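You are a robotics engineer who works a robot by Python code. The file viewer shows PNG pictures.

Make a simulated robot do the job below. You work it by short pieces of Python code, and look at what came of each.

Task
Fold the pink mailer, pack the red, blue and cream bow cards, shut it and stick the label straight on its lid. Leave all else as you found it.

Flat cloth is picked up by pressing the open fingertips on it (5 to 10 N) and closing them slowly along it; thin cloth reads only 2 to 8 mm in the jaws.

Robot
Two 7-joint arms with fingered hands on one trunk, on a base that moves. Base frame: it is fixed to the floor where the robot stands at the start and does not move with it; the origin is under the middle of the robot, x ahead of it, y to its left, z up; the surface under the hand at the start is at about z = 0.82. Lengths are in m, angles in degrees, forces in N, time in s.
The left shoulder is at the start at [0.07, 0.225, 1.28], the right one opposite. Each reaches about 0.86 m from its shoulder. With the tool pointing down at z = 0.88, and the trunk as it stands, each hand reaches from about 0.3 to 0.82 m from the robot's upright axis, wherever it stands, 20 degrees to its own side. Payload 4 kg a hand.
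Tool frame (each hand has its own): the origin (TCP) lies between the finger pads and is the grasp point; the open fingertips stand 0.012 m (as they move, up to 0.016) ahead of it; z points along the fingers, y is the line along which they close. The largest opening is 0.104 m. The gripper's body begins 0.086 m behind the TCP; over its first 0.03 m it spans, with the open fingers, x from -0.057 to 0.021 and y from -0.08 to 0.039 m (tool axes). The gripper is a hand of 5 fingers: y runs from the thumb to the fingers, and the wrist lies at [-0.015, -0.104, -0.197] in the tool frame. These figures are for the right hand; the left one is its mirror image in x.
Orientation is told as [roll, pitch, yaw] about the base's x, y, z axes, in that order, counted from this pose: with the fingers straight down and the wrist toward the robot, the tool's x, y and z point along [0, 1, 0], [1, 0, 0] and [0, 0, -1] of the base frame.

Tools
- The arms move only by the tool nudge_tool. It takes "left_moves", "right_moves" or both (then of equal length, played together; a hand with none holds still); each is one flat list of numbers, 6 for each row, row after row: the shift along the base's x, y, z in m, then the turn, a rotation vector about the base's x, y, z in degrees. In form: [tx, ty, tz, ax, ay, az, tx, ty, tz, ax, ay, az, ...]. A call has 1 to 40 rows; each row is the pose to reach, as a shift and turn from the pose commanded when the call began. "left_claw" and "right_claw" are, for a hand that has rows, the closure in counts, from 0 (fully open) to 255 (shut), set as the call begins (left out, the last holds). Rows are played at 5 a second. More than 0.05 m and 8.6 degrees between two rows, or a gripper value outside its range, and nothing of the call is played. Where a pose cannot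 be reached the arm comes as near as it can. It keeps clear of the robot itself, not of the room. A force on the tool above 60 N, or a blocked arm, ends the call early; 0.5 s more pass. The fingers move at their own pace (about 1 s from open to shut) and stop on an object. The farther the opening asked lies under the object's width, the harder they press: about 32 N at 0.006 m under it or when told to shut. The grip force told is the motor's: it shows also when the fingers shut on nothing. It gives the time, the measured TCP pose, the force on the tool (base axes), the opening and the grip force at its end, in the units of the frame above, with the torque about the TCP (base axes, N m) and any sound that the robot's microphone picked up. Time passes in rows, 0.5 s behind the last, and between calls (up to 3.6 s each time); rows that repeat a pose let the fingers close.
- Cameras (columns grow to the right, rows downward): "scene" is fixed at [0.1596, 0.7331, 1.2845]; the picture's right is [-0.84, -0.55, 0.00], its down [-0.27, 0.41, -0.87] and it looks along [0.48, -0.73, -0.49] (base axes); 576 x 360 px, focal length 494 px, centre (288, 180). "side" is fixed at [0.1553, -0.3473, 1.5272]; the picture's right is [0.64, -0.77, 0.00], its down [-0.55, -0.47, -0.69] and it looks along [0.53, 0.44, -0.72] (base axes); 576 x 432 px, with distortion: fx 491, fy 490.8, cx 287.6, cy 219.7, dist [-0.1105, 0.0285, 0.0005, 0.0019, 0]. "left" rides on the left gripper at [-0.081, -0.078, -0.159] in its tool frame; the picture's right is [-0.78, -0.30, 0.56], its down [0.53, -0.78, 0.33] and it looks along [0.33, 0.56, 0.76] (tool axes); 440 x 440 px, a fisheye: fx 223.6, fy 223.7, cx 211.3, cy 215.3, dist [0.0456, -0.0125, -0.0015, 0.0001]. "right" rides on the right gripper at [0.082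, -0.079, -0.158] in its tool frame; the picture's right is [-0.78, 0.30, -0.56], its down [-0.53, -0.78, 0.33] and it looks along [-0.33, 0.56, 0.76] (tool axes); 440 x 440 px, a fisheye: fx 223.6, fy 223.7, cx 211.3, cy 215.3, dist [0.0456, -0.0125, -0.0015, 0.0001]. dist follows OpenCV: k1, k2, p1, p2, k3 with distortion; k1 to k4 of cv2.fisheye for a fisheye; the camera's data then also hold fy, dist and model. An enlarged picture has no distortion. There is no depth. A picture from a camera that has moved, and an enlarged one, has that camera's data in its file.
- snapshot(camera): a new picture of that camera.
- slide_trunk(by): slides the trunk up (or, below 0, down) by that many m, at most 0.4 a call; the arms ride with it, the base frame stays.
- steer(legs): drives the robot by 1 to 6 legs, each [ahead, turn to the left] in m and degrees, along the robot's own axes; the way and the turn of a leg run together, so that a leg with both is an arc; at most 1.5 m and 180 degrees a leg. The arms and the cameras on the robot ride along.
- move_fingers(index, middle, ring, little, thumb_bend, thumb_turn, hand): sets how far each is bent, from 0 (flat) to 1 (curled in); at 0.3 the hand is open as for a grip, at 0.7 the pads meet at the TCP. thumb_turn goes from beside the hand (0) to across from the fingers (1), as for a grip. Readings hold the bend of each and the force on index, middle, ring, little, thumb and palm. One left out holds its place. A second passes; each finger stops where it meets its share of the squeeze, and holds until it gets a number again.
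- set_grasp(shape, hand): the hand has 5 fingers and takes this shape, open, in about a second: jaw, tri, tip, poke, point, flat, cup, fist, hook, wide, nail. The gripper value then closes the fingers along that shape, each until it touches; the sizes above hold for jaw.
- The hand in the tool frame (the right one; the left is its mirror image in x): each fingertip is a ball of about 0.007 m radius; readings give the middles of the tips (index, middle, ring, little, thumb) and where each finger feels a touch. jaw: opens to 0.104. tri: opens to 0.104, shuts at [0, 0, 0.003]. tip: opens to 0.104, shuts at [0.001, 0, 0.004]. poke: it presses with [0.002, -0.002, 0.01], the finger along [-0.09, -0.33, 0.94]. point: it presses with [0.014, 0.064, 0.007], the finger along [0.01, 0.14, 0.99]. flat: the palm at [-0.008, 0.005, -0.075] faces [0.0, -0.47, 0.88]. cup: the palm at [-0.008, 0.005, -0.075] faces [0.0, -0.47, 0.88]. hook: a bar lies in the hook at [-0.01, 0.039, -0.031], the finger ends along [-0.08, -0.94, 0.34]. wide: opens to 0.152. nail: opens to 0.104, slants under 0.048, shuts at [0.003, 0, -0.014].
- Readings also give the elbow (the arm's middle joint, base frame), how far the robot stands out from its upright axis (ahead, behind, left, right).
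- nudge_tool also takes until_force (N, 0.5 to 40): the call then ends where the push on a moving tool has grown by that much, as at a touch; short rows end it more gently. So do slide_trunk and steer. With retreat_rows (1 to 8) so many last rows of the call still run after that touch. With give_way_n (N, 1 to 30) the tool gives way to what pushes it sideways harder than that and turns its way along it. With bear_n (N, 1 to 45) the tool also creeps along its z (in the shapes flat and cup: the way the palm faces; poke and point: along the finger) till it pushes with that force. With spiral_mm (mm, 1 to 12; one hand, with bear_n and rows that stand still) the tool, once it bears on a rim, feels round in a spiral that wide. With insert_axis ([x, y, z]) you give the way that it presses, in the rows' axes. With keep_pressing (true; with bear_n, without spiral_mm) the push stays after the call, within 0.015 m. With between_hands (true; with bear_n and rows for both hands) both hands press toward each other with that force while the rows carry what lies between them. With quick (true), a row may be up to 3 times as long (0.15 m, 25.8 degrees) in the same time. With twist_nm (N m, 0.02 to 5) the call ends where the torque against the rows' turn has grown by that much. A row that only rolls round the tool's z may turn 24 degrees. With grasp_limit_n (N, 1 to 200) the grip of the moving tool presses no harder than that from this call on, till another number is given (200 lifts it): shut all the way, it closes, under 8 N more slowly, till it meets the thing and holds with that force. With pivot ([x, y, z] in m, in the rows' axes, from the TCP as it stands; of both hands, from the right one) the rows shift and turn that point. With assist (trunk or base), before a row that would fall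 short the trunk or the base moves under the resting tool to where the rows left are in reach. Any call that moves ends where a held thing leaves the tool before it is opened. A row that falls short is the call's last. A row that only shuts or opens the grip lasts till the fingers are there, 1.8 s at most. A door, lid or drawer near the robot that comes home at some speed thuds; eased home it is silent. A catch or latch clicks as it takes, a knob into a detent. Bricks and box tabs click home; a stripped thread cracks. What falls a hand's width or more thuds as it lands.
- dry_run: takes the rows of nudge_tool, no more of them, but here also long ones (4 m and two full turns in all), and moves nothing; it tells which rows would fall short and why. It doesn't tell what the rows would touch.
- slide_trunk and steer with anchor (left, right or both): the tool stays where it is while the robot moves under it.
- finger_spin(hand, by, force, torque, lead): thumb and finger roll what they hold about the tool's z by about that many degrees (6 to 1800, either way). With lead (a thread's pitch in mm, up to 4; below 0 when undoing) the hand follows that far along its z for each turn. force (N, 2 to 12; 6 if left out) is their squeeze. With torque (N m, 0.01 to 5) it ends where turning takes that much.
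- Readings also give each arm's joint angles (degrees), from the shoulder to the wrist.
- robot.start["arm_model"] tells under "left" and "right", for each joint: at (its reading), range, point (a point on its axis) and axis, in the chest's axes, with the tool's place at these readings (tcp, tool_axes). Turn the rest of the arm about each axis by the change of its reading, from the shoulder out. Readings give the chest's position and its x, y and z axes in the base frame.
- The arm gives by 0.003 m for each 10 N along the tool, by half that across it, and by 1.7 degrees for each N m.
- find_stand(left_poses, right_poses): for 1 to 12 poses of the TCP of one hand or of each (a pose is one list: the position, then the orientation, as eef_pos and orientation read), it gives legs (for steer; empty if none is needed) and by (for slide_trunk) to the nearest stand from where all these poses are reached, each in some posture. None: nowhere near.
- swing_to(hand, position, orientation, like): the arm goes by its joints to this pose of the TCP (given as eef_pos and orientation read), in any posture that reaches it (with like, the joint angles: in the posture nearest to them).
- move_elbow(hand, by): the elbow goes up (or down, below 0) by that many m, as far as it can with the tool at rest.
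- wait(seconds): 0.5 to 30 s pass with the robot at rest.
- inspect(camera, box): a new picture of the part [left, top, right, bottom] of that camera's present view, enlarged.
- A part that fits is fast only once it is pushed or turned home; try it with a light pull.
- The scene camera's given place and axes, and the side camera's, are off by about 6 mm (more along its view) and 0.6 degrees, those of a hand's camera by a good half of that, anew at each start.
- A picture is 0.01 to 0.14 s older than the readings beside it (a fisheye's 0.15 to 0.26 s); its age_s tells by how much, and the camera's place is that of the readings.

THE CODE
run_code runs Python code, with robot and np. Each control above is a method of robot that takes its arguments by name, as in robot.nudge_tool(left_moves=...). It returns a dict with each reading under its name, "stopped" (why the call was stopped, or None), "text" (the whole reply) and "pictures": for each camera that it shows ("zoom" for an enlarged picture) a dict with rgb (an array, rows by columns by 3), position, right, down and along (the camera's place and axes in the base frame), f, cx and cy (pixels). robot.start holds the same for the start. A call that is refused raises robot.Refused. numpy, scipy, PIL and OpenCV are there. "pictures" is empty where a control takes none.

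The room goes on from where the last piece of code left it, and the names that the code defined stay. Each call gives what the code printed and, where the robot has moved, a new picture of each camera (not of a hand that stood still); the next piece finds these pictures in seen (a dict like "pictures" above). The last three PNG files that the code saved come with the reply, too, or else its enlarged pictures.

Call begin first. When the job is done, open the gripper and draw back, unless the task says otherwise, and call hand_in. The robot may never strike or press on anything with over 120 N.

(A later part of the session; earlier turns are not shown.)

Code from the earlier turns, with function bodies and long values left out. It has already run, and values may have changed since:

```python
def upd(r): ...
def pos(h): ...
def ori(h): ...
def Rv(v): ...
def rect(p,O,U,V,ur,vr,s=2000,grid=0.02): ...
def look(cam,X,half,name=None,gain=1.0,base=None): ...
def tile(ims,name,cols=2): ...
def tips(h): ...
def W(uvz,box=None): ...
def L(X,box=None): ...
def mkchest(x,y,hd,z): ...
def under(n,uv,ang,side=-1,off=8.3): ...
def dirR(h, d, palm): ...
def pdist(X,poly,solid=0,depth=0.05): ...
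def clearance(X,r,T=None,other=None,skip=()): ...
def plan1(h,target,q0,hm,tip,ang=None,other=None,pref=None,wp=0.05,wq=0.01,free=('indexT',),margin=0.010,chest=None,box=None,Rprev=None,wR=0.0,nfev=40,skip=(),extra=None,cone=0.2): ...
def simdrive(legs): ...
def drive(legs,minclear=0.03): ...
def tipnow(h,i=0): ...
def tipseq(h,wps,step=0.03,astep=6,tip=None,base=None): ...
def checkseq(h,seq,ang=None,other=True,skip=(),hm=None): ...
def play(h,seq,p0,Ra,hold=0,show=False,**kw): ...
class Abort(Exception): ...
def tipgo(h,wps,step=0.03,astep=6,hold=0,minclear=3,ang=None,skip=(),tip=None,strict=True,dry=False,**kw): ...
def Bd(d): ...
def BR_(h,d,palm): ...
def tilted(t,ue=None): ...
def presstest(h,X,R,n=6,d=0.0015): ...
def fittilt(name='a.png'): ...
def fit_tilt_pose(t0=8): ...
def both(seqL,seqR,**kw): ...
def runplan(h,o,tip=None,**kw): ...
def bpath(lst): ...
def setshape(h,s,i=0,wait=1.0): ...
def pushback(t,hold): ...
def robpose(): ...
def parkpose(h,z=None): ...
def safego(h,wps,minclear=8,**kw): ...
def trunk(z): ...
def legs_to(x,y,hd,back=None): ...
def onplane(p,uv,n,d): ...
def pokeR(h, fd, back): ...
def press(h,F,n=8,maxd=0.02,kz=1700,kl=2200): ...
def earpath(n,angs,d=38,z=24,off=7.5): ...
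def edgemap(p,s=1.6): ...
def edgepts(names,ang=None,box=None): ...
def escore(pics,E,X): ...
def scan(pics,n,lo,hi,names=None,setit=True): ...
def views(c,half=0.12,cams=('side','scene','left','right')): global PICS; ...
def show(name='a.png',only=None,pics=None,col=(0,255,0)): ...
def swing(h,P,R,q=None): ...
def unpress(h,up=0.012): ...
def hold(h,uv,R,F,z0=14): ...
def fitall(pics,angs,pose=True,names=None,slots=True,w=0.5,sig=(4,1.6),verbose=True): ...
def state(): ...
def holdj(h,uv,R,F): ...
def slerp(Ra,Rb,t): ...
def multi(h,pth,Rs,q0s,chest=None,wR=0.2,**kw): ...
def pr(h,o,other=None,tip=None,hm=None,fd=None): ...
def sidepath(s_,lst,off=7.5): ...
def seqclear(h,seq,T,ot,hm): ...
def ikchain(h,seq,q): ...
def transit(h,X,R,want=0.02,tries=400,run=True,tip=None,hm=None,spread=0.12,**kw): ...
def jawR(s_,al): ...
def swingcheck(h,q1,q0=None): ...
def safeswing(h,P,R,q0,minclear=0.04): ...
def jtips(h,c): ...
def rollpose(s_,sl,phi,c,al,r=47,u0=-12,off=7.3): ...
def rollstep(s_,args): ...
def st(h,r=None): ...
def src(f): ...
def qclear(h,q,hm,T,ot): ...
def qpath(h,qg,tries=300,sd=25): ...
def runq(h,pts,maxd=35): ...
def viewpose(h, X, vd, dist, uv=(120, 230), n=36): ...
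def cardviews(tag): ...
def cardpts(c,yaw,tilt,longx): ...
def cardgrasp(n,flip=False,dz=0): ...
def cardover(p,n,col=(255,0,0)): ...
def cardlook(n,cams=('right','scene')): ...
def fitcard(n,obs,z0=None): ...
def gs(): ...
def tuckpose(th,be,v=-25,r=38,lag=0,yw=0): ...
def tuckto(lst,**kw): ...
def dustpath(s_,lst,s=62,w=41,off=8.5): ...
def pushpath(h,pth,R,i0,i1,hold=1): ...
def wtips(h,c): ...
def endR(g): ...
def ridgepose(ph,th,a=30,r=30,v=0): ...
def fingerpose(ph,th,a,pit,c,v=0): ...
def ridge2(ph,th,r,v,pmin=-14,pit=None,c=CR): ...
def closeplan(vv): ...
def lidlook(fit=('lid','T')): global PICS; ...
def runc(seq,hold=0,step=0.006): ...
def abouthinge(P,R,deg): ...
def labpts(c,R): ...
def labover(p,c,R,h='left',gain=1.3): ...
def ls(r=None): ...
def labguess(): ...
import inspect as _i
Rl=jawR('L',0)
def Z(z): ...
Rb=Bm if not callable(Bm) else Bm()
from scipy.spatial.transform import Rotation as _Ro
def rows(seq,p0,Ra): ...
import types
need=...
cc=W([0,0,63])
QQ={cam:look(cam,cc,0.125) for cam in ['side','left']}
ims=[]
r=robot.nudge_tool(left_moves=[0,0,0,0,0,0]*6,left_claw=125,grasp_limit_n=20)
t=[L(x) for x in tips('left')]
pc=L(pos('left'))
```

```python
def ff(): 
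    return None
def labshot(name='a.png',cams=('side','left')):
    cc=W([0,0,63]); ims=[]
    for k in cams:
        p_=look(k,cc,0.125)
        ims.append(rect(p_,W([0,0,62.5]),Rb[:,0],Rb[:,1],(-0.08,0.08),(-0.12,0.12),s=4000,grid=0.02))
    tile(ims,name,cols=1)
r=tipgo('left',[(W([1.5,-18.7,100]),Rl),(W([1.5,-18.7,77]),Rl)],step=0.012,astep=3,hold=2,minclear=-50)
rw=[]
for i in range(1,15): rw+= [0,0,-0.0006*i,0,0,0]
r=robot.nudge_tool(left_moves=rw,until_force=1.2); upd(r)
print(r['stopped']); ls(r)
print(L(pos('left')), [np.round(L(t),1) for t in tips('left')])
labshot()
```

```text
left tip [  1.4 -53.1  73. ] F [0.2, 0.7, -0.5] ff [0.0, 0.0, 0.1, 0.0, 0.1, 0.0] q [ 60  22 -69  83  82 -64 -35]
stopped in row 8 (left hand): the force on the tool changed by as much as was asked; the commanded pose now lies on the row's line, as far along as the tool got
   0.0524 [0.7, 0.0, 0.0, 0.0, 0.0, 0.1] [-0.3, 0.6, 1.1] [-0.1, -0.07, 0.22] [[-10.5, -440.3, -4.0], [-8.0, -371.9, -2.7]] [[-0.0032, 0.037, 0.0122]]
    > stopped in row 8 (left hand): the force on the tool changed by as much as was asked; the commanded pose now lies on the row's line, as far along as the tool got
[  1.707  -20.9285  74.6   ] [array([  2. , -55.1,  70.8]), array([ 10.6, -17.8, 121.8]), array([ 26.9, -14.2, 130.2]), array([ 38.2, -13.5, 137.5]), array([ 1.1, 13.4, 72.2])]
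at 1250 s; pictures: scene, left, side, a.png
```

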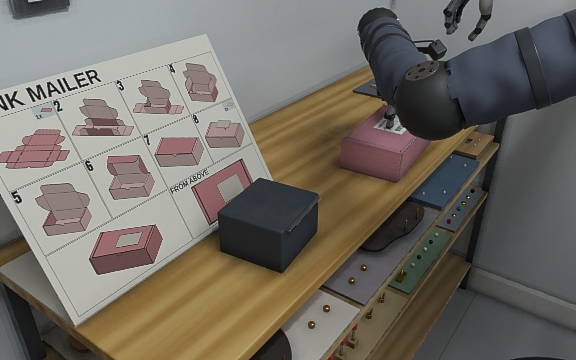

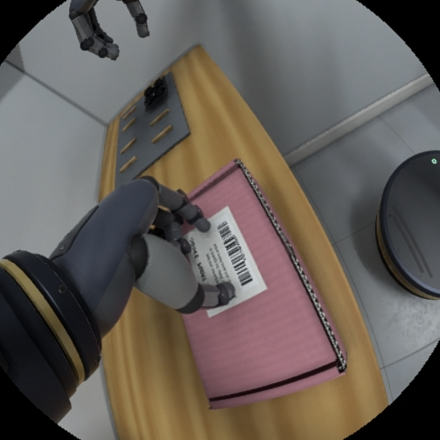

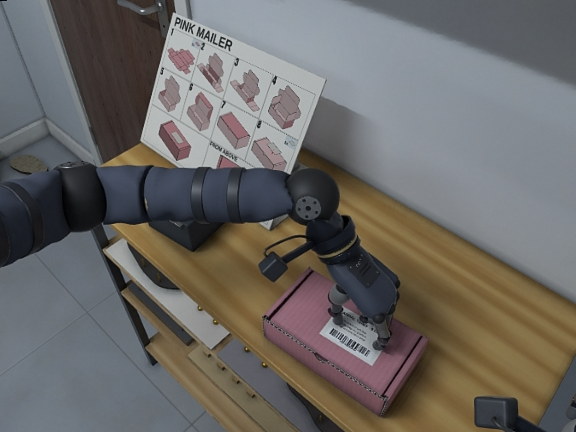

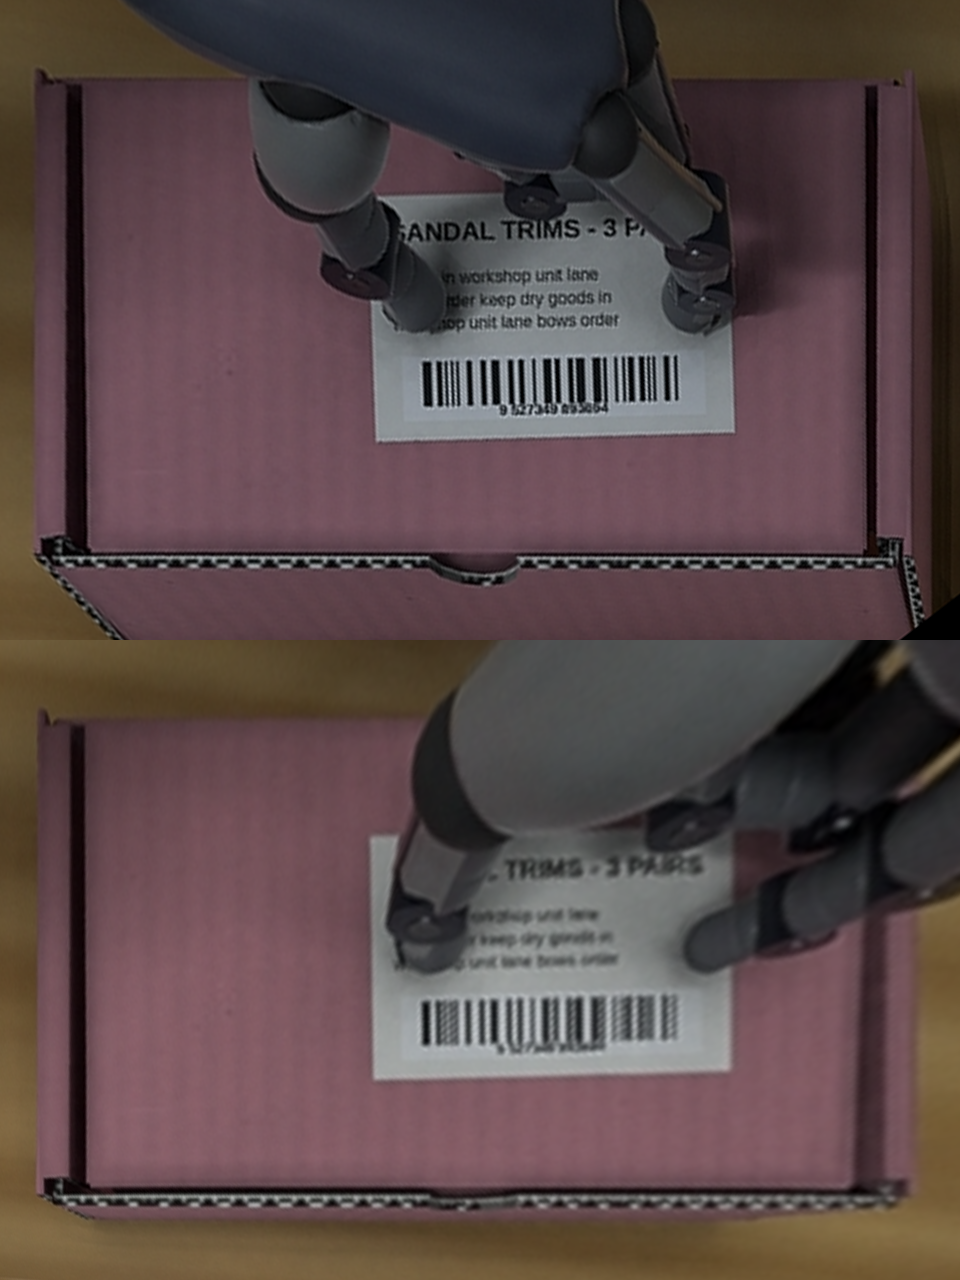

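```python
def fingers(r): return [round(float(x),1) for x in r['left_finger_forces']] if 'left_finger_forces' in r else [k for k in r if 'left' in k]
print(fingers(r))
piv=list(tips('left')[0]-pos('left'))
ax=-Rb[:,0]
for it in range(4):
    r=robot.nudge_tool(left_moves=[0,0,0,*(ax*0.55)]*3,pivot=[float(x) for x in piv]); upd(r)
    ls(r)
    import re
    m=re.search(r'left_finger_force\w*: \[(.*?)\]',r['text'])
    key=[k for k in r if 'left' in k and 'finger' in k and 'force' in k]
    fv=r[key[0]]
    if fv[4]>0.4: break
print(L(pos('left')), [np.round(L(t),1) for t in tips('left')])
```

```text
['left_eef_pos', 'left_orientation', 'left_wrist_force', 'left_torque', 'left_opening', 'left_grasp_force', 'left_shape', 'left_bend', 'left_finger forces', 'left_fingertips', 'left_touch', 'left_joint angles', 'left_elbow', "left joints allow a turn about the tool's z of", 'trunk travel left (down, up)', 'stopped in row 8 (left hand)']
   0.0529 [0.0, 0.0, 0.1, 0.1, 0.5, 0.0] [0.2, -0.1, 1.0] [-0.58, 0.03, 0.25] [[-10.6, -440.8, -3.6], [-7.9, -372.3, -3.1]] [[-0.0039, -0.0376, 0.0116]]
[  1.7897 -21.3324  74.6   ] [array([  2. , -55.6,  71.3]), array([ 11. , -17.7, 121.7]), array([ 27.4, -13.9, 129.9]), array([ 38.7, -13.2, 137.1]), array([ 1.3, 12.9, 71.7])]
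at 1251 s; pictures: scene, side
```

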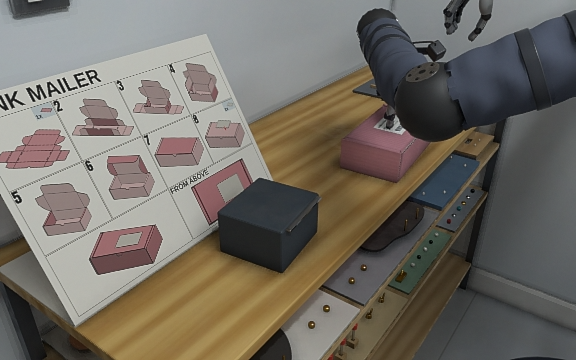

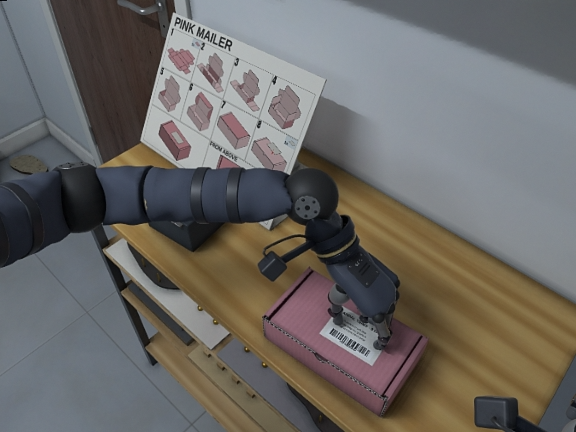

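```python
r=robot.nudge_tool(left_moves=[0,0,-0.0007,0,0,0]*3); upd(r); ls(r)
fv=r['left_finger forces']
if min(fv[0],fv[4])>0.15:
    r=robot.nudge_tool(left_moves=[0,0,0,0,0,-0.6, 0,0,0,0,0,-1.2, 0,0,0,0,0,-1.8, 0,0,0,0,0,-1.8]); upd(r); ls(r)
else: print('not both')
print(L(pos('left')), [np.round(L(t),1) for t in tips('left')])
labshot()
```

```text
0.0534 [0.2, 0.0, 0.0, 0.1, 2.3, 0.0] [0.1, -0.8, 2.0] [-0.1, -0.59, 2.45] [[-10.7, -439.8, -4.5], [-6.7, -371.4, -4.6]] [[-0.0021, -0.0378, 0.0117]]
   0.0534 [0.9, 0.0, 0.0, 0.0, 1.9, 0.0] [-0.4, -0.6, 2.8] [-0.1, -0.59, 2.45] [[-11.7, -439.9, -3.9], [-5.9, -371.5, -4.0]] [[-0.0034, 0.0364, 0.012], [-0.0011, -0.0383, 0.0122]]
[  1.5243 -20.5203  74.4   ] [array([  0.8, -54.7,  71. ]), array([ 10.8, -17.2, 121.5]), array([ 27.2, -13.9, 129.7]), array([ 38.6, -13.4, 137. ]), array([ 3.2, 13.8, 70.9])]
at 1252 s; pictures: scene, side, a.png
```

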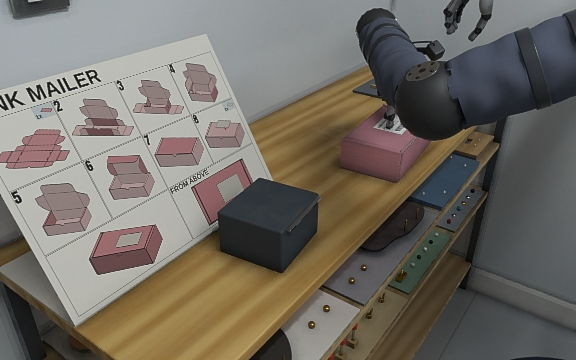

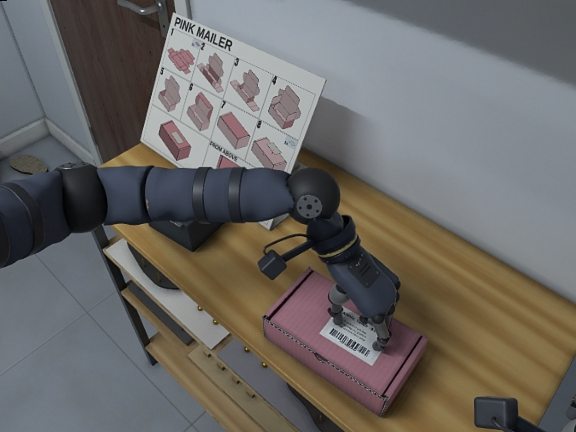

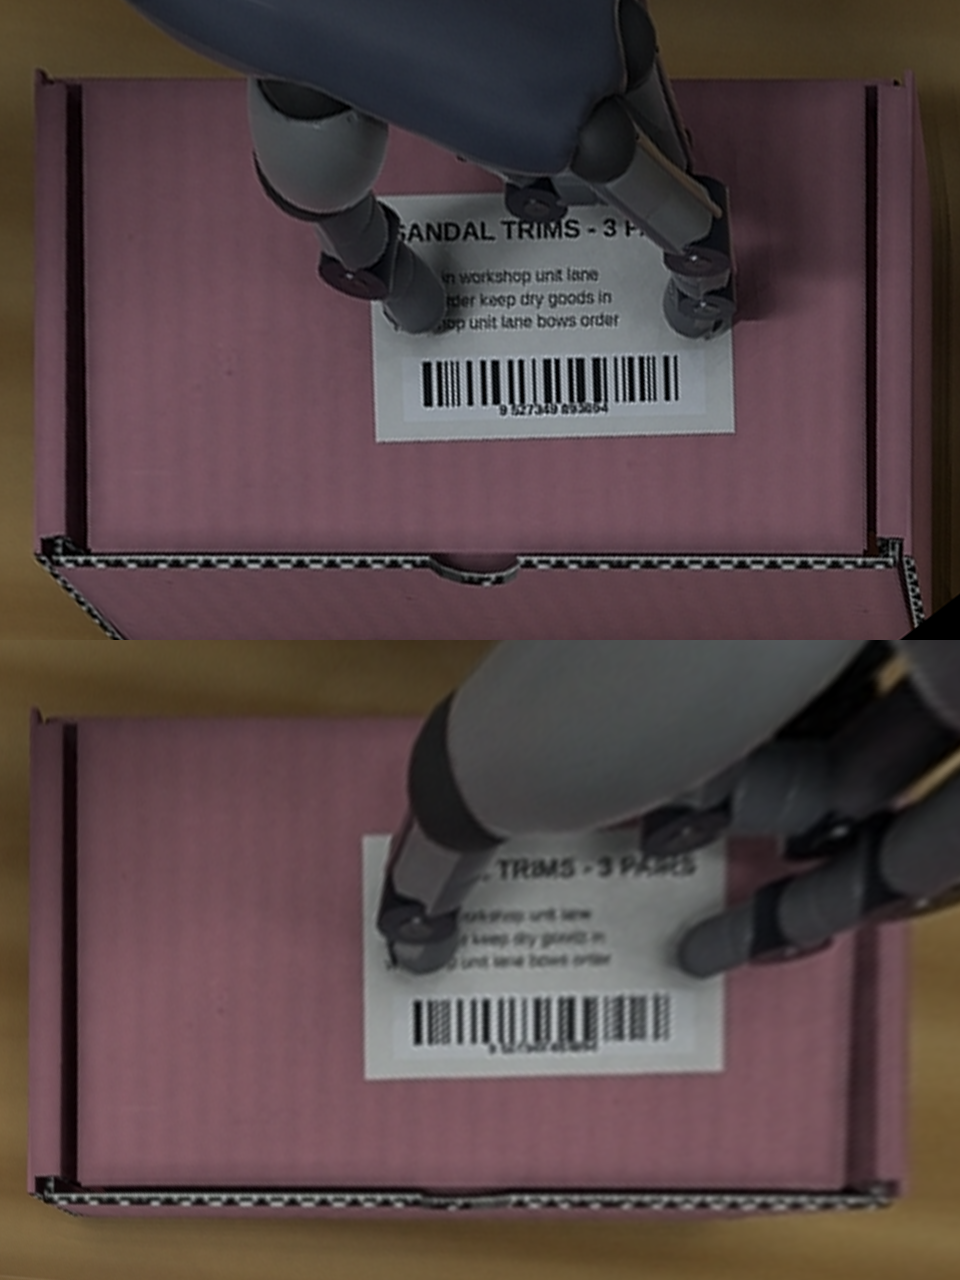

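```python
r=robot.nudge_tool(left_moves=[0,0,0.001,0,0,0, 0,0,0.003,0,0,0.9, 0,0,0.003,0,0,1.8, 0,0,0.001,0,0,1.8]); upd(r); ls(r)
r=robot.nudge_tool(left_moves=[0,0,0,0,0,0]*14,bear_n=10); upd(r); ls(r)
print(r['stopped'],[l for l in r['text'].split('\n') if 'heard' in l or 'bear' in l or 'push' in l])
print(L(pos('left')), [np.round(L(t),1) for t in tips('left')])
labshot()
```

```text
0.0534 [0.0, 0.0, 0.0, 0.1, 0.1, 0.0] [-0.7, 0.5, 0.6] [-0.1, -0.59, 2.45] [[-10.4, -439.5, -3.5], [-7.4, -371.5, -3.9]] None
   0.0536 [2.1, 0.1, 0.1, 0.0, 7.5, 0.0] [0.7, 0.6, 10.2] [0.14, 0.67, 9.58] [[-10.3, -440.0, -4.0], [-6.7, -370.8, -4.0]] [[-0.0032, 0.037, 0.0117], [-0.0018, -0.039, 0.0114]]
None []
[  1.8241 -20.5331  74.3   ] [array([  2.2, -54.8,  70.9]), array([ 10.6, -16.9, 121.5]), array([ 26.8, -13.1, 129.9]), array([ 38.1, -12.4, 137.2]), array([ 2.4, 14.5, 70.9])]
at 1257 s; pictures: scene, side, a.png
```

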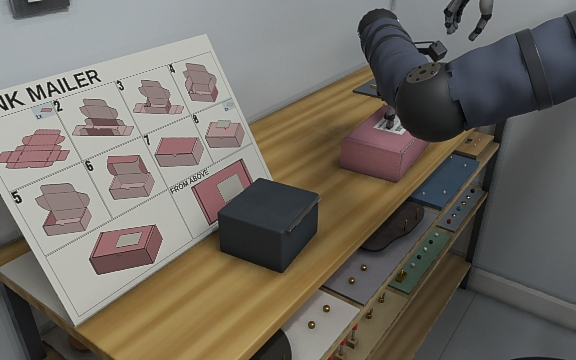

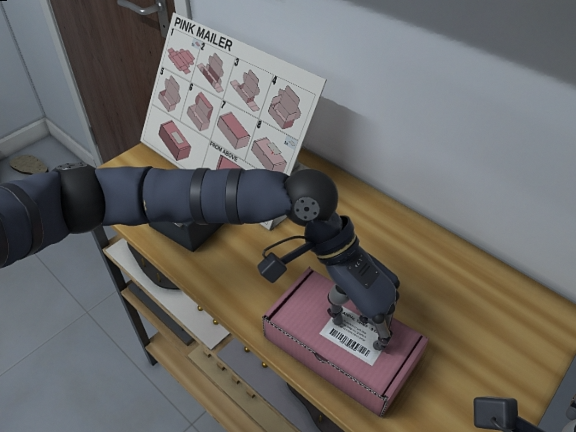

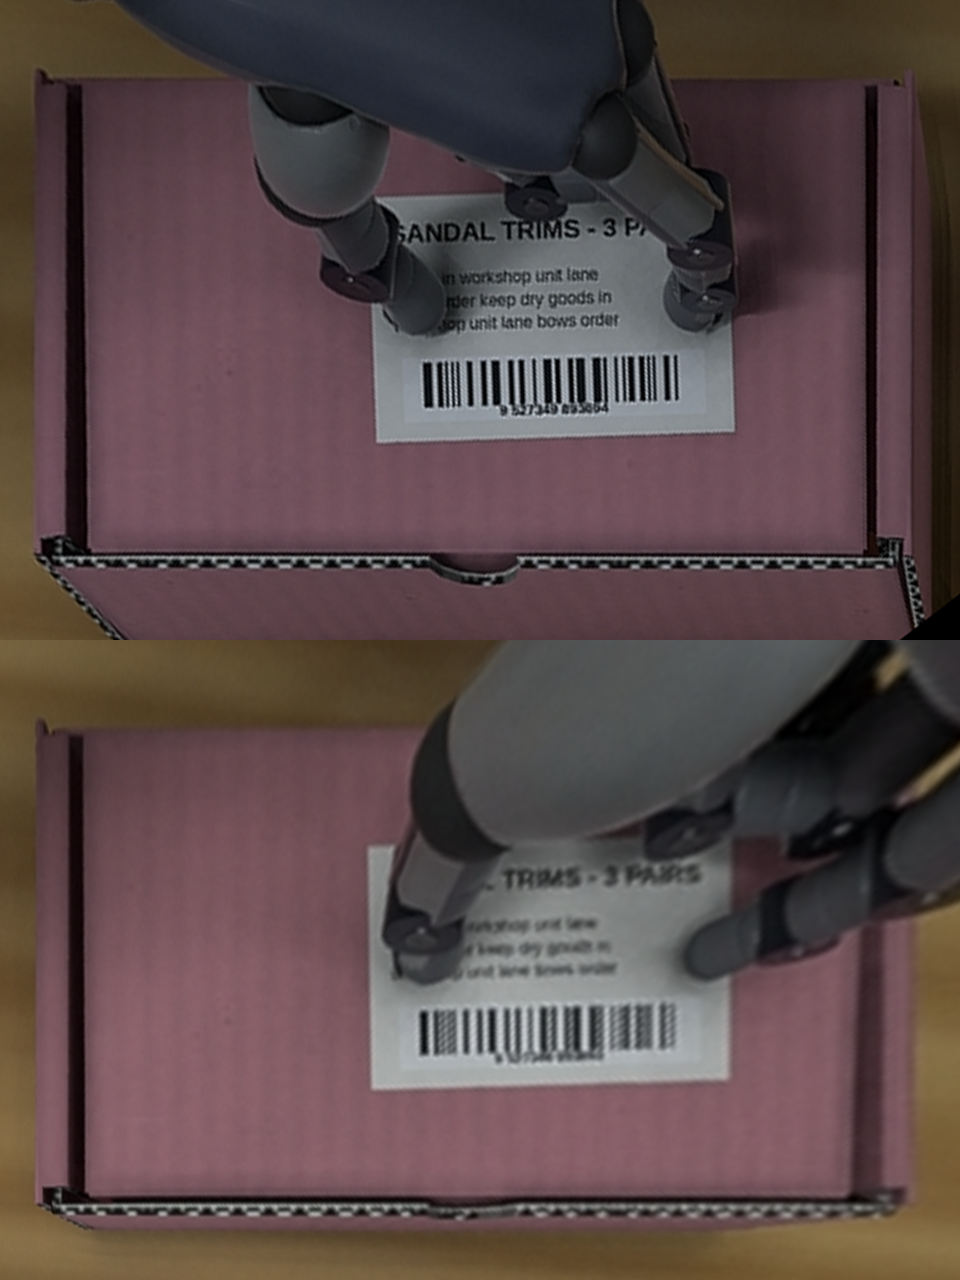

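```python
r=robot.nudge_tool(left_moves=[0,0,0.004,0,0,0, 0,0,0.012,0,0,0, 0,0,0.016,0,0,0]); upd(r)
r=robot.nudge_tool(left_moves=[0,0,0,0,0,0]*7,left_claw=245,grasp_limit_n=20); upd(r)
pc=L(pos('left')); print(pc,[np.round(L(x)-pc,1) for x in tips('left')])
def dab(du,dv,F=8):
    th=np.radians(1.7)
    u=1.5+du*np.cos(th)-dv*np.sin(th); v=-18.7+du*np.sin(th)+dv*np.cos(th)
    zc=75.5+u*0.044
    import io,contextlib
    with contextlib.redirect_stdout(io.StringIO()):
        r=tipgo('left',[(W([u,v,zc+8]),Rl),(W([u,v,zc+2]),Rl)],step=0.012,astep=3,hold=1,minclear=-50)
    r=robot.nudge_tool(left_moves=[0,0,0,0,0,0]*12,bear_n=F); upd(r)
    print((du,dv),np.round(L(pos('left')),1),r['left_wrist_force'],r['left_finger forces'],r['stopped'],[l for l in r['text'].split('\n') if 'heard' in l])
    ok=r['stopped'] is None
    r=robot.nudge_tool(left_moves=[0,0,0.004,0,0,0, 0,0,0.011,0,0,0]); upd(r)
    return ok
dab(0,0,10)
labshot(cams=('side',))
```

```text
[  0.7508 -19.8865  82.2   ] [array([-0.9, -9.3, -3.5]), array([ 9.2,  3.7, 47.1]), array([25.5,  7.5, 55.3]), array([36.8,  8.3, 62.6]), array([ 0.6, 10.6, -3.1])]
(0, 0) [  1.5 -20.2  74.3] [-1.0, 0.0, 9.8] [3.8, 0.0, 0.0, 0.0, 5.7, 0.1] None []
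at 1264 s; pictures: scene, left, side, a.png
```

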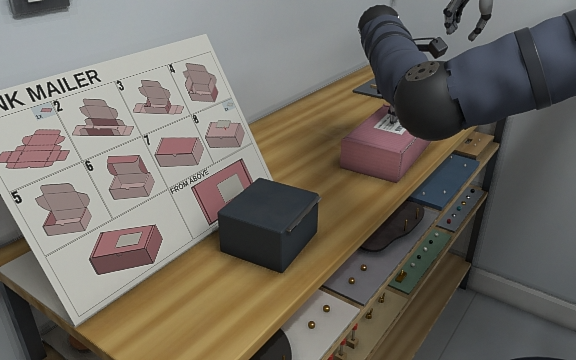

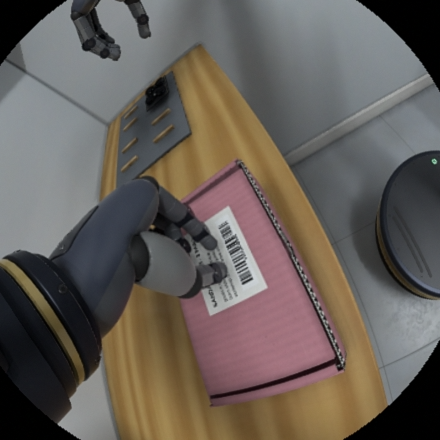

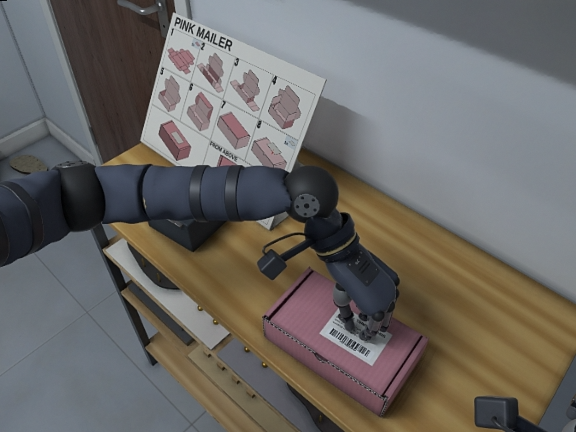

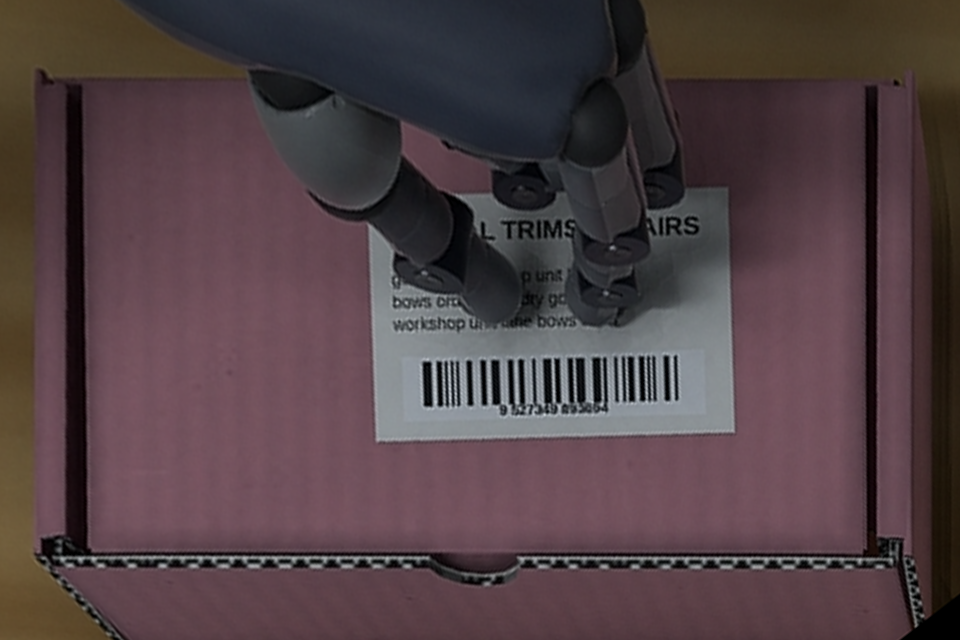

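```python
for du,dv in [(0,27),(21,27),(21,0),(21,-27),(0,-27),(-21,-27),(-21,0),(-21,27)]:
    if not dab(du,dv,10): break
r=tipgo('left',[(W([0,10,100]),Rl),(W([0,70,140]),Rl)],step=0.02,astep=3,hold=1,minclear=-50)
labshot()
```

```text
(0, 27) [ 1.   7.1 74. ] [0.6, 0.8, 9.3] [7.3, 0.1, 0.0, 0.1, 2.3, 0.0] None []
(21, 27) [22.5  7.4 75. ] [-0.4, 1.9, 9.4] [6.6, 0.0, 0.1, 0.0, 3.3, 0.0] None []
(21, 0) [ 21.4 -20.2  74.3] [-0.8, 1.1, 9.9] [7.0, 0.0, 0.1, 0.0, 2.8, 0.1] None []
(21, -27) [ 23.9 -46.   74.6] [-0.2, 1.6, 10.4] [6.1, 0.0, 0.0, 0.0, 4.2, 0.0] None []
(0, -27) [  2.1 -47.2  74.7] [0.8, 0.2, 9.2] [6.5, 0.1, 0.0, 0.1, 2.8, 0.0] None []
(-21, -27) [-19.2 -48.   72.3] [0.8, 0.4, 10.2] [3.1, 0.0, 0.0, 0.0, 6.6, 0.0] None []
(-21, 0) [-17.6 -20.8  73.6] [-0.3, 0.2, 10.6] [5.2, 0.1, 0.1, 0.1, 5.4, 0.0] None []
(-21, 27) [-20.8   7.4  73.3] [-1.8, 0.0, 10.3] [9.1, 0.1, 0.0, 0.0, 0.7, 0.1] None []
left tip [ -2.   62.1 136.8] F [0.2, 0.2, 0.0] ff [0.0, 0.0, 0.0, 0.1, 0.0, 0.1] q [ 60  35 -58  93  88 -73 -37]
at 1304 s; pictures: scene, left, side, a.png
```

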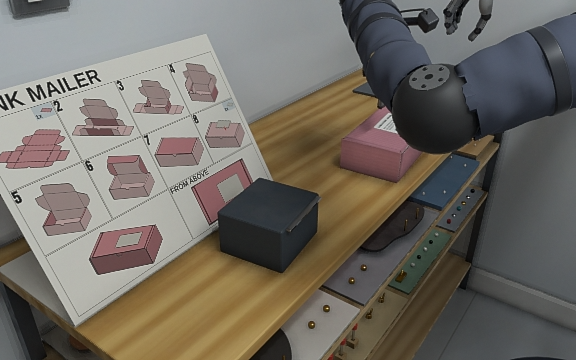

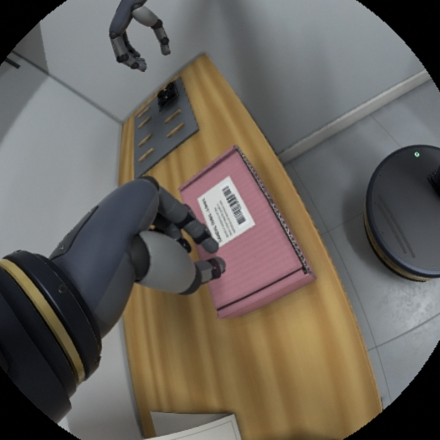

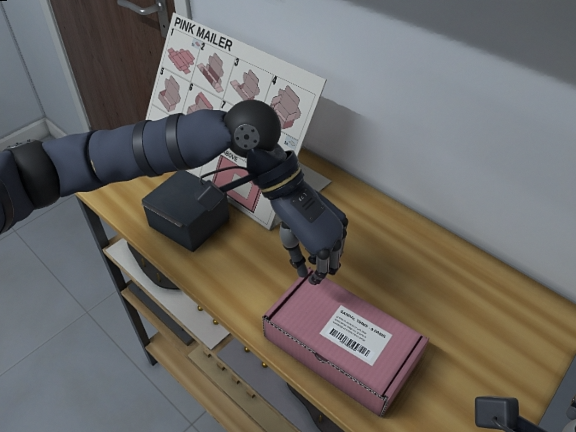

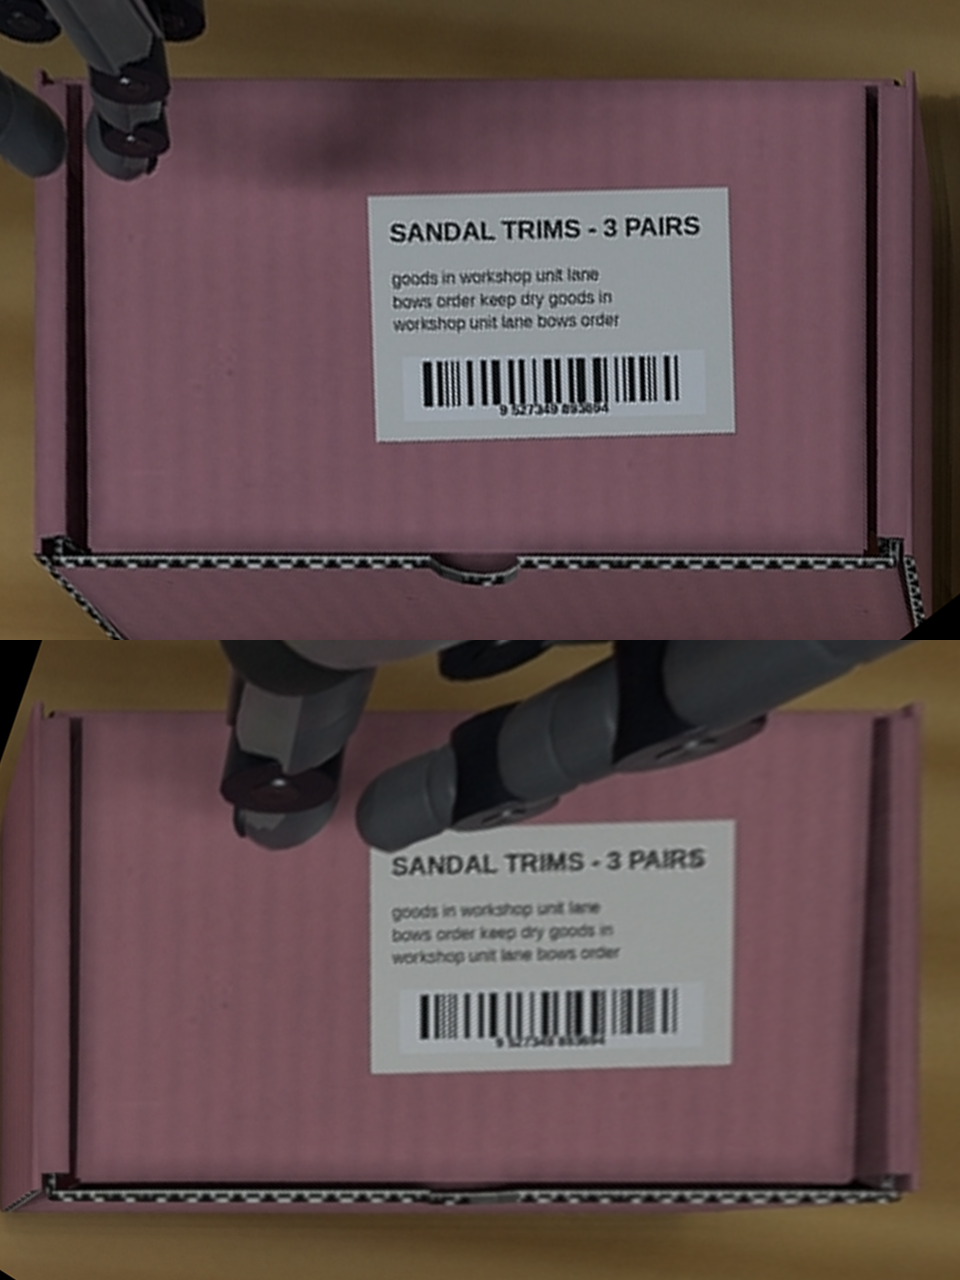

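```python
r=tipgo('left',[(W([0,0,100]),Rl),(W([0,-18.7,85]),Rl),(W([0,-18.7,77]),Rl)],step=0.015,astep=3,hold=1,minclear=-50)
r=robot.nudge_tool(left_moves=[0,0,0,0,0,0]*10,bear_n=3); upd(r); ls(r)
rw=[]
for i in range(1,9):
    dd=Rb[:,0]*0.0007*i; rw+=[float(dd[0]),float(dd[1]),0,0,0,0]
rw+=rw[-6:]*2
r=robot.nudge_tool(left_moves=rw,bear_n=3); upd(r); ls(r)
print(L(pos('left')))
r=robot.nudge_tool(left_moves=[0,0,0.004,0,0,0, 0,0,0.015,0,0,0]); upd(r)
r=tipgo('left',[(W([0,10,100]),Rl),(W([0,70,140]),Rl)],step=0.02,astep=3,hold=1,minclear=-50)
labshot(cams=('side',))
```

```text
left tip [ -0.5 -27.1  73.5] F [-0.6, 0.6, -0.1] ff [0.1, 0.1, 0.0, 0.1, 0.1, 0.0] q [ 58  22 -65  83  80 -66 -36]
   0.0066 [2.2, 0.1, 0.0, 0.1, 0.0, 0.0] [0.4, -0.7, 2.1] [-0.37, 0.49, 2.36] [[-11.6, -413.7, -4.8], [-8.9, -395.3, -3.9]] [[-0.0048, 0.0112, 0.0115]]
   0.0029 [1.5, 0.0, 0.1, 0.0, 1.5, 0.0] [-0.3, 0.4, 2.4] [-1.26, -0.12, 2.97] [[-6.1, -413.0, -4.1], [-3.3, -394.6, -3.2]] [[-0.0036, 0.0114, 0.0127], [-0.0033, -0.0128, 0.012]]
[  6.4057 -18.7281  74.7   ]
left tip [ -1.6  60.  134.3] F [0.5, -0.6, -1.3] ff [0.0, 0.0, 0.0, 0.0, 0.0, 0.0] q [ 59  35 -58  93  88 -73 -37]
at 1314 s; pictures: scene, left, side, a.png
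```

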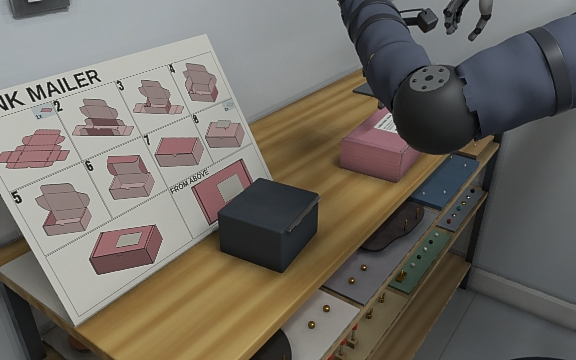

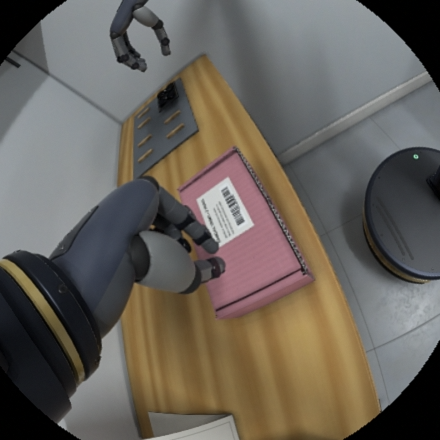

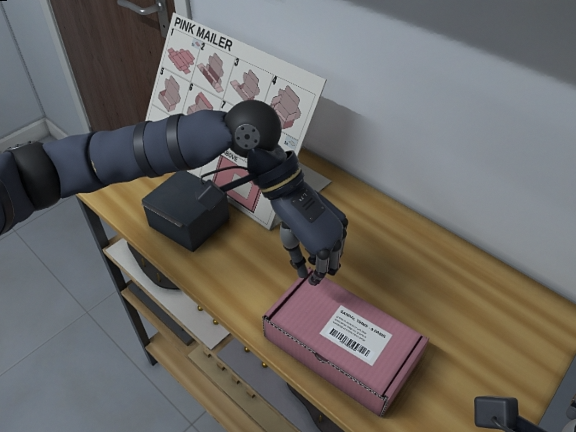

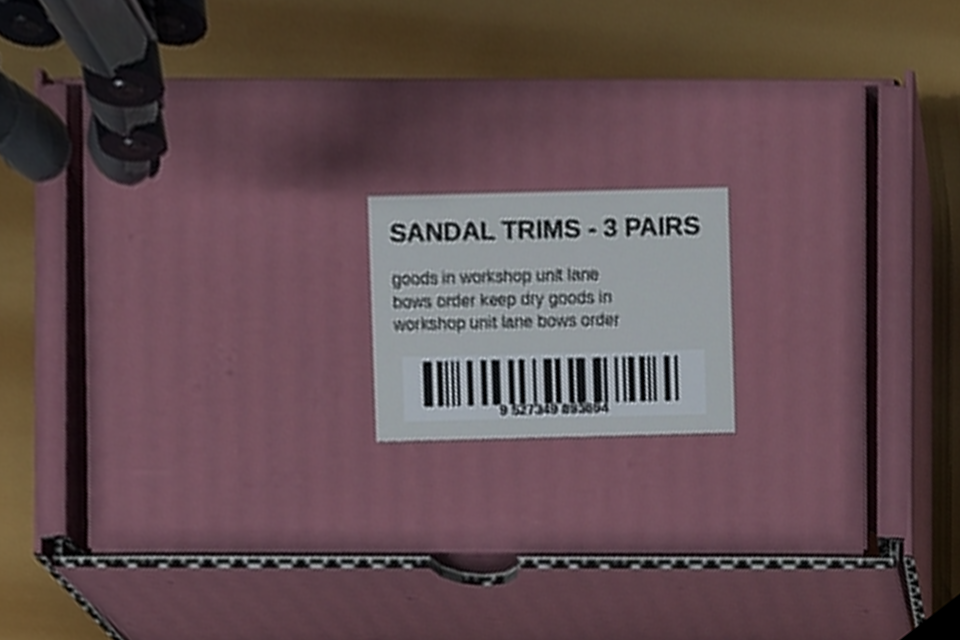

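```python
def labuv(du,dv):
    th=np.radians(1.7)
    return 1.5+du*np.cos(th)-dv*np.sin(th), -18.7+du*np.sin(th)+dv*np.cos(th)
def stroke(du,v0,v1,F=5):
    import io,contextlib
    u,v=labuv(du,v0); u1,v1_=labuv(du,v1); zc=75.0+u*0.044
    with contextlib.redirect_stdout(io.StringIO()):
        r=tipgo('left',[(W([u,v,zc+9]),Rl),(W([u,v,zc+1.5]),Rl)],step=0.012,astep=3,hold=1,minclear=-50)
    dd=W([u1,v1_,0])-W([u,v,0]); rw=[0,0,0,0,0,0]*9
    n=16
    for i in range(1,n+1): rw+=[float(dd[0]*i/n),float(dd[1]*i/n),0,0,0,0]
    rw+=rw[-6:]*2
    r=robot.nudge_tool(left_moves=rw,bear_n=F); upd(r)
    print(du,np.round(L(pos('left')),1),r['left_wrist_force'],r['left_finger forces'],r['stopped'],[l for l in r['text'].split('\n') if 'heard' in l])
    ok=r['stopped'] is None
    r=robot.nudge_tool(left_moves=[0,0,0.004,0,0,0, 0,0,0.012,0,0,0]); upd(r)
    return ok
r=tipgo('left',[(W([0,10,100]),Rl)],step=0.02,astep=3,minclear=-50)
stroke(0,27,0,5)
labshot(cams=('side',))
```

```text
left tip [-1.7  2.4 95.8] F [0.3, -1.1, -0.4] ff [0.0, 0.0, 0.0, 0.1, 0.0, 0.1] q [ 58  26 -62  87  81 -69 -36]
0 [  1.4 -21.1  73.8] [-0.1, 1.8, 5.5] [3.0, 0.1, 0.0, 0.0, 2.1, 0.1] None []
at 1323 s; pictures: scene, left, side, a.png
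```

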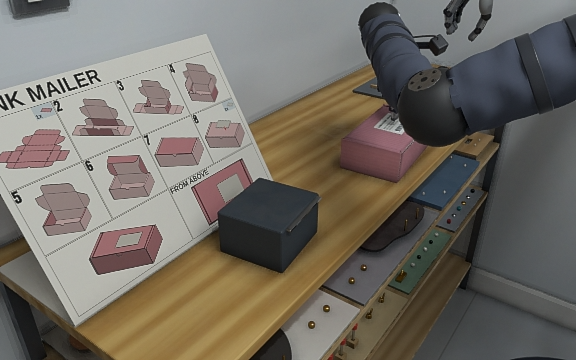

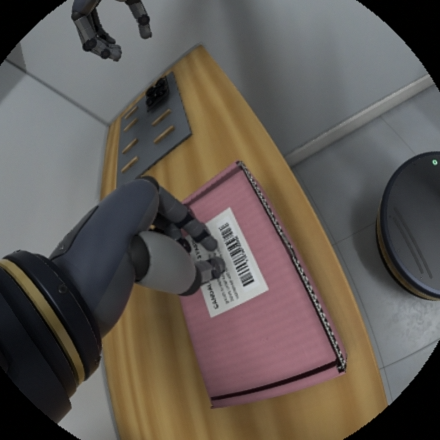

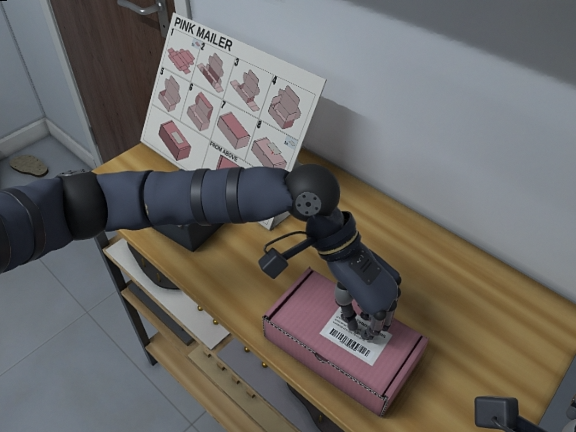

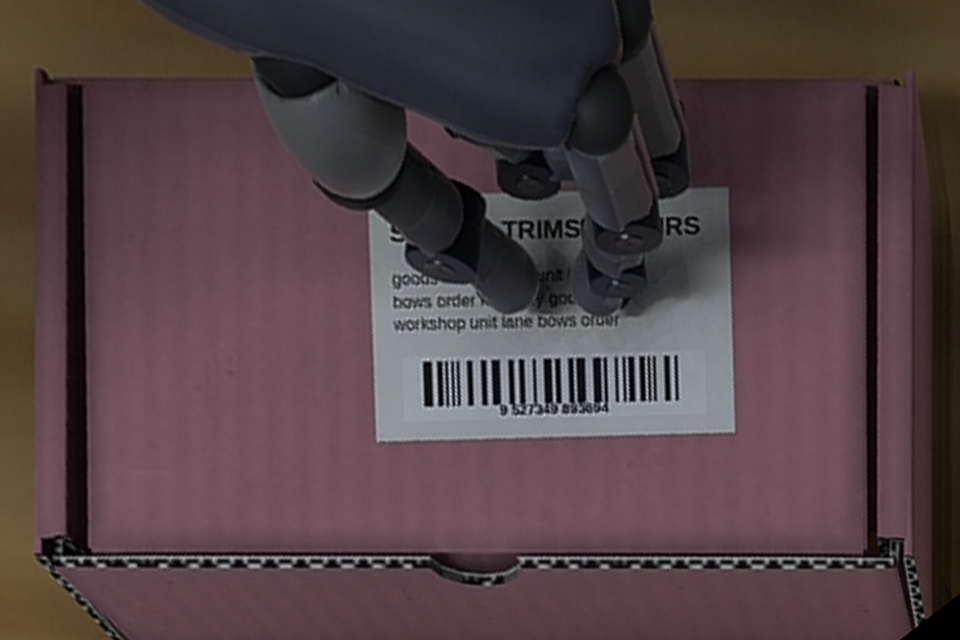

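```python
for du in (0,12,24,-12,-24):
    if not stroke(du,29,-28,7): break
r=tipgo('left',[(W([0,-30,110]),Rl),(W([0,70,150]),Rl)],step=0.02,astep=3,hold=1,minclear=-50)
labshot()
```

```text
0 [  2.4 -47.1  73.7] [1.3, 2.6, 7.4] [4.0, 0.0, 0.0, 0.1, 3.1, 0.0] None []
12 [ 14.9 -47.   74.7] [-0.6, 1.1, 5.4] [5.6, 0.0, 0.0, 0.0, 0.0, 0.0] None []
24 [ 26.7 -47.   74.9] [0.3, 2.4, 6.8] [3.5, 0.0, 0.1, 0.0, 3.6, 0.0] None []
-12 [ -9.1 -47.7  73.4] [0.2, 2.0, 6.9] [4.7, 0.0, 0.0, 0.0, 2.5, 0.0] None []
-24 [-21.6 -46.8  72.3] [-0.4, 1.5, 8.5] [5.3, 0.0, 0.1, 0.0, 3.1, 0.1] None []
left tip [ -0.1  60.6 146.1] F [-0.3, 0.0, -0.1] ff [0.1, 0.0, 0.1, 0.1, 0.0, 0.1] q [ 57  33 -52  93  85 -78 -37]
at 1367 s; pictures: scene, left, side, a.png
```

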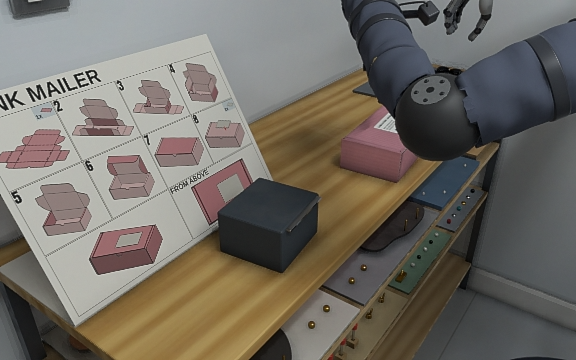

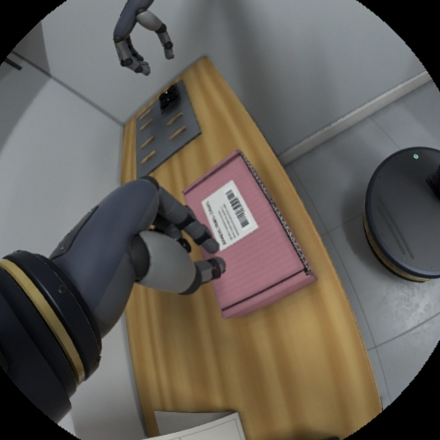

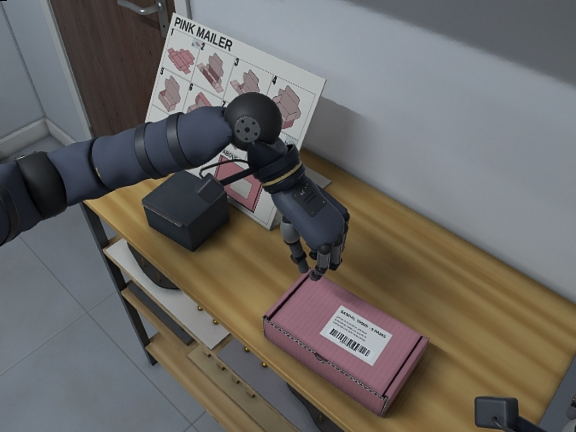

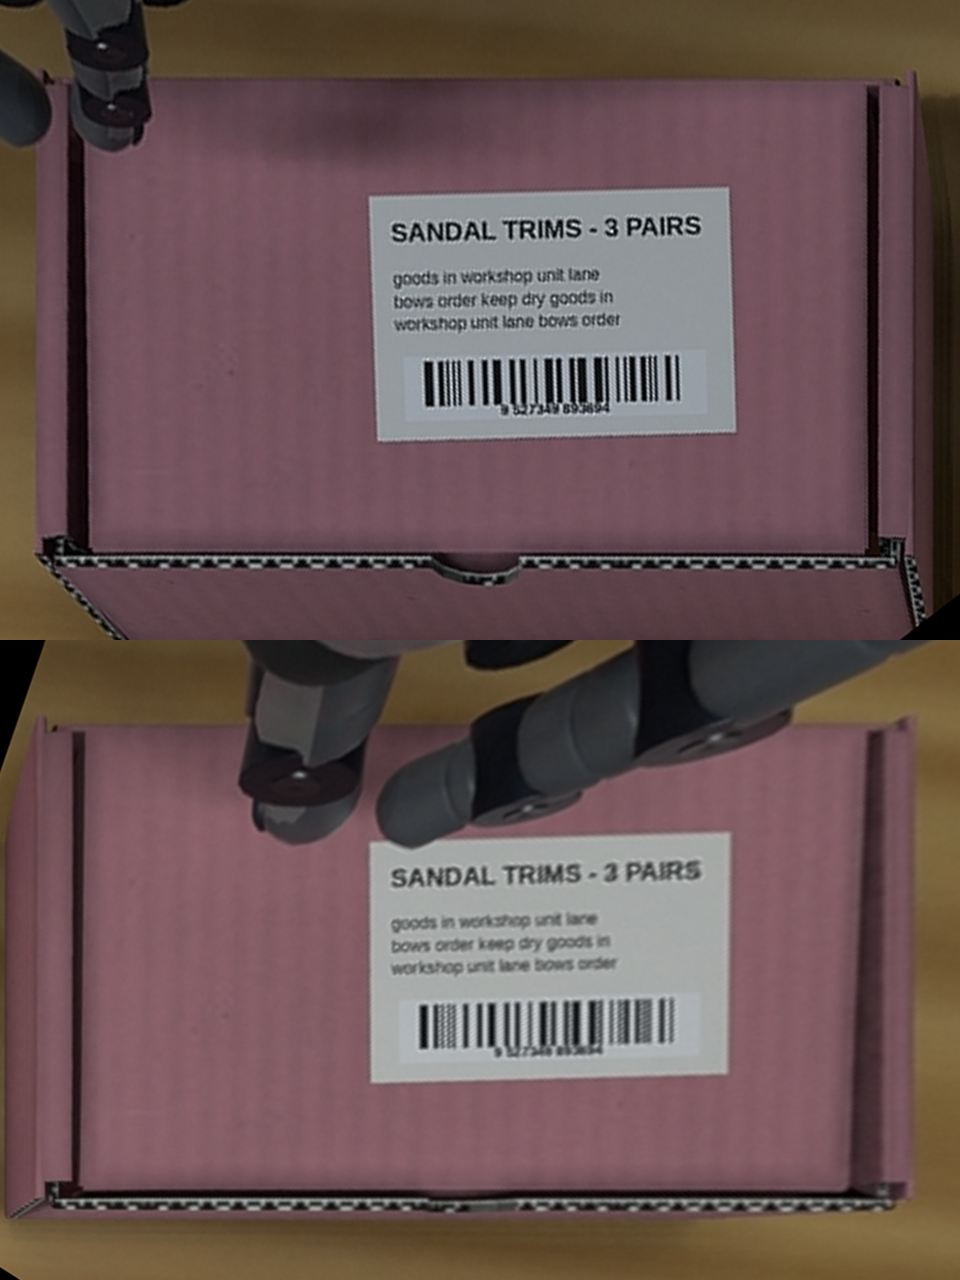

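```python
Rp=Rv(np.array([0,0,50.]))@Rl
wp=[(np.array([0.46,-0.03,1.00]),Rv(np.array([0,0,20.]))@Rl),(np.array([0.39,0.10,1.04]),Rp)]
tipgo('left',wp,step=0.02,astep=4,dry=True)
print(pos('right'),np.round(ori('right'),2))
```

```text
every row is in reach
left fingertips at the last pose, as now bent (base frame): [[0.396, 0.093, 1.037], [0.392, 0.109, 1.088], [0.4, 0.123, 1.096], [0.405, 0.133, 1.103], [0.382, 0.106, 1.038]]
[ 0.4724 -0.4608  1.0204] [[ 0.    0.98  0.17]
 [ 1.   -0.01  0.  ]
 [ 0.    0.17 -0.98]]
at 1367 s; pictures: scene, side
```

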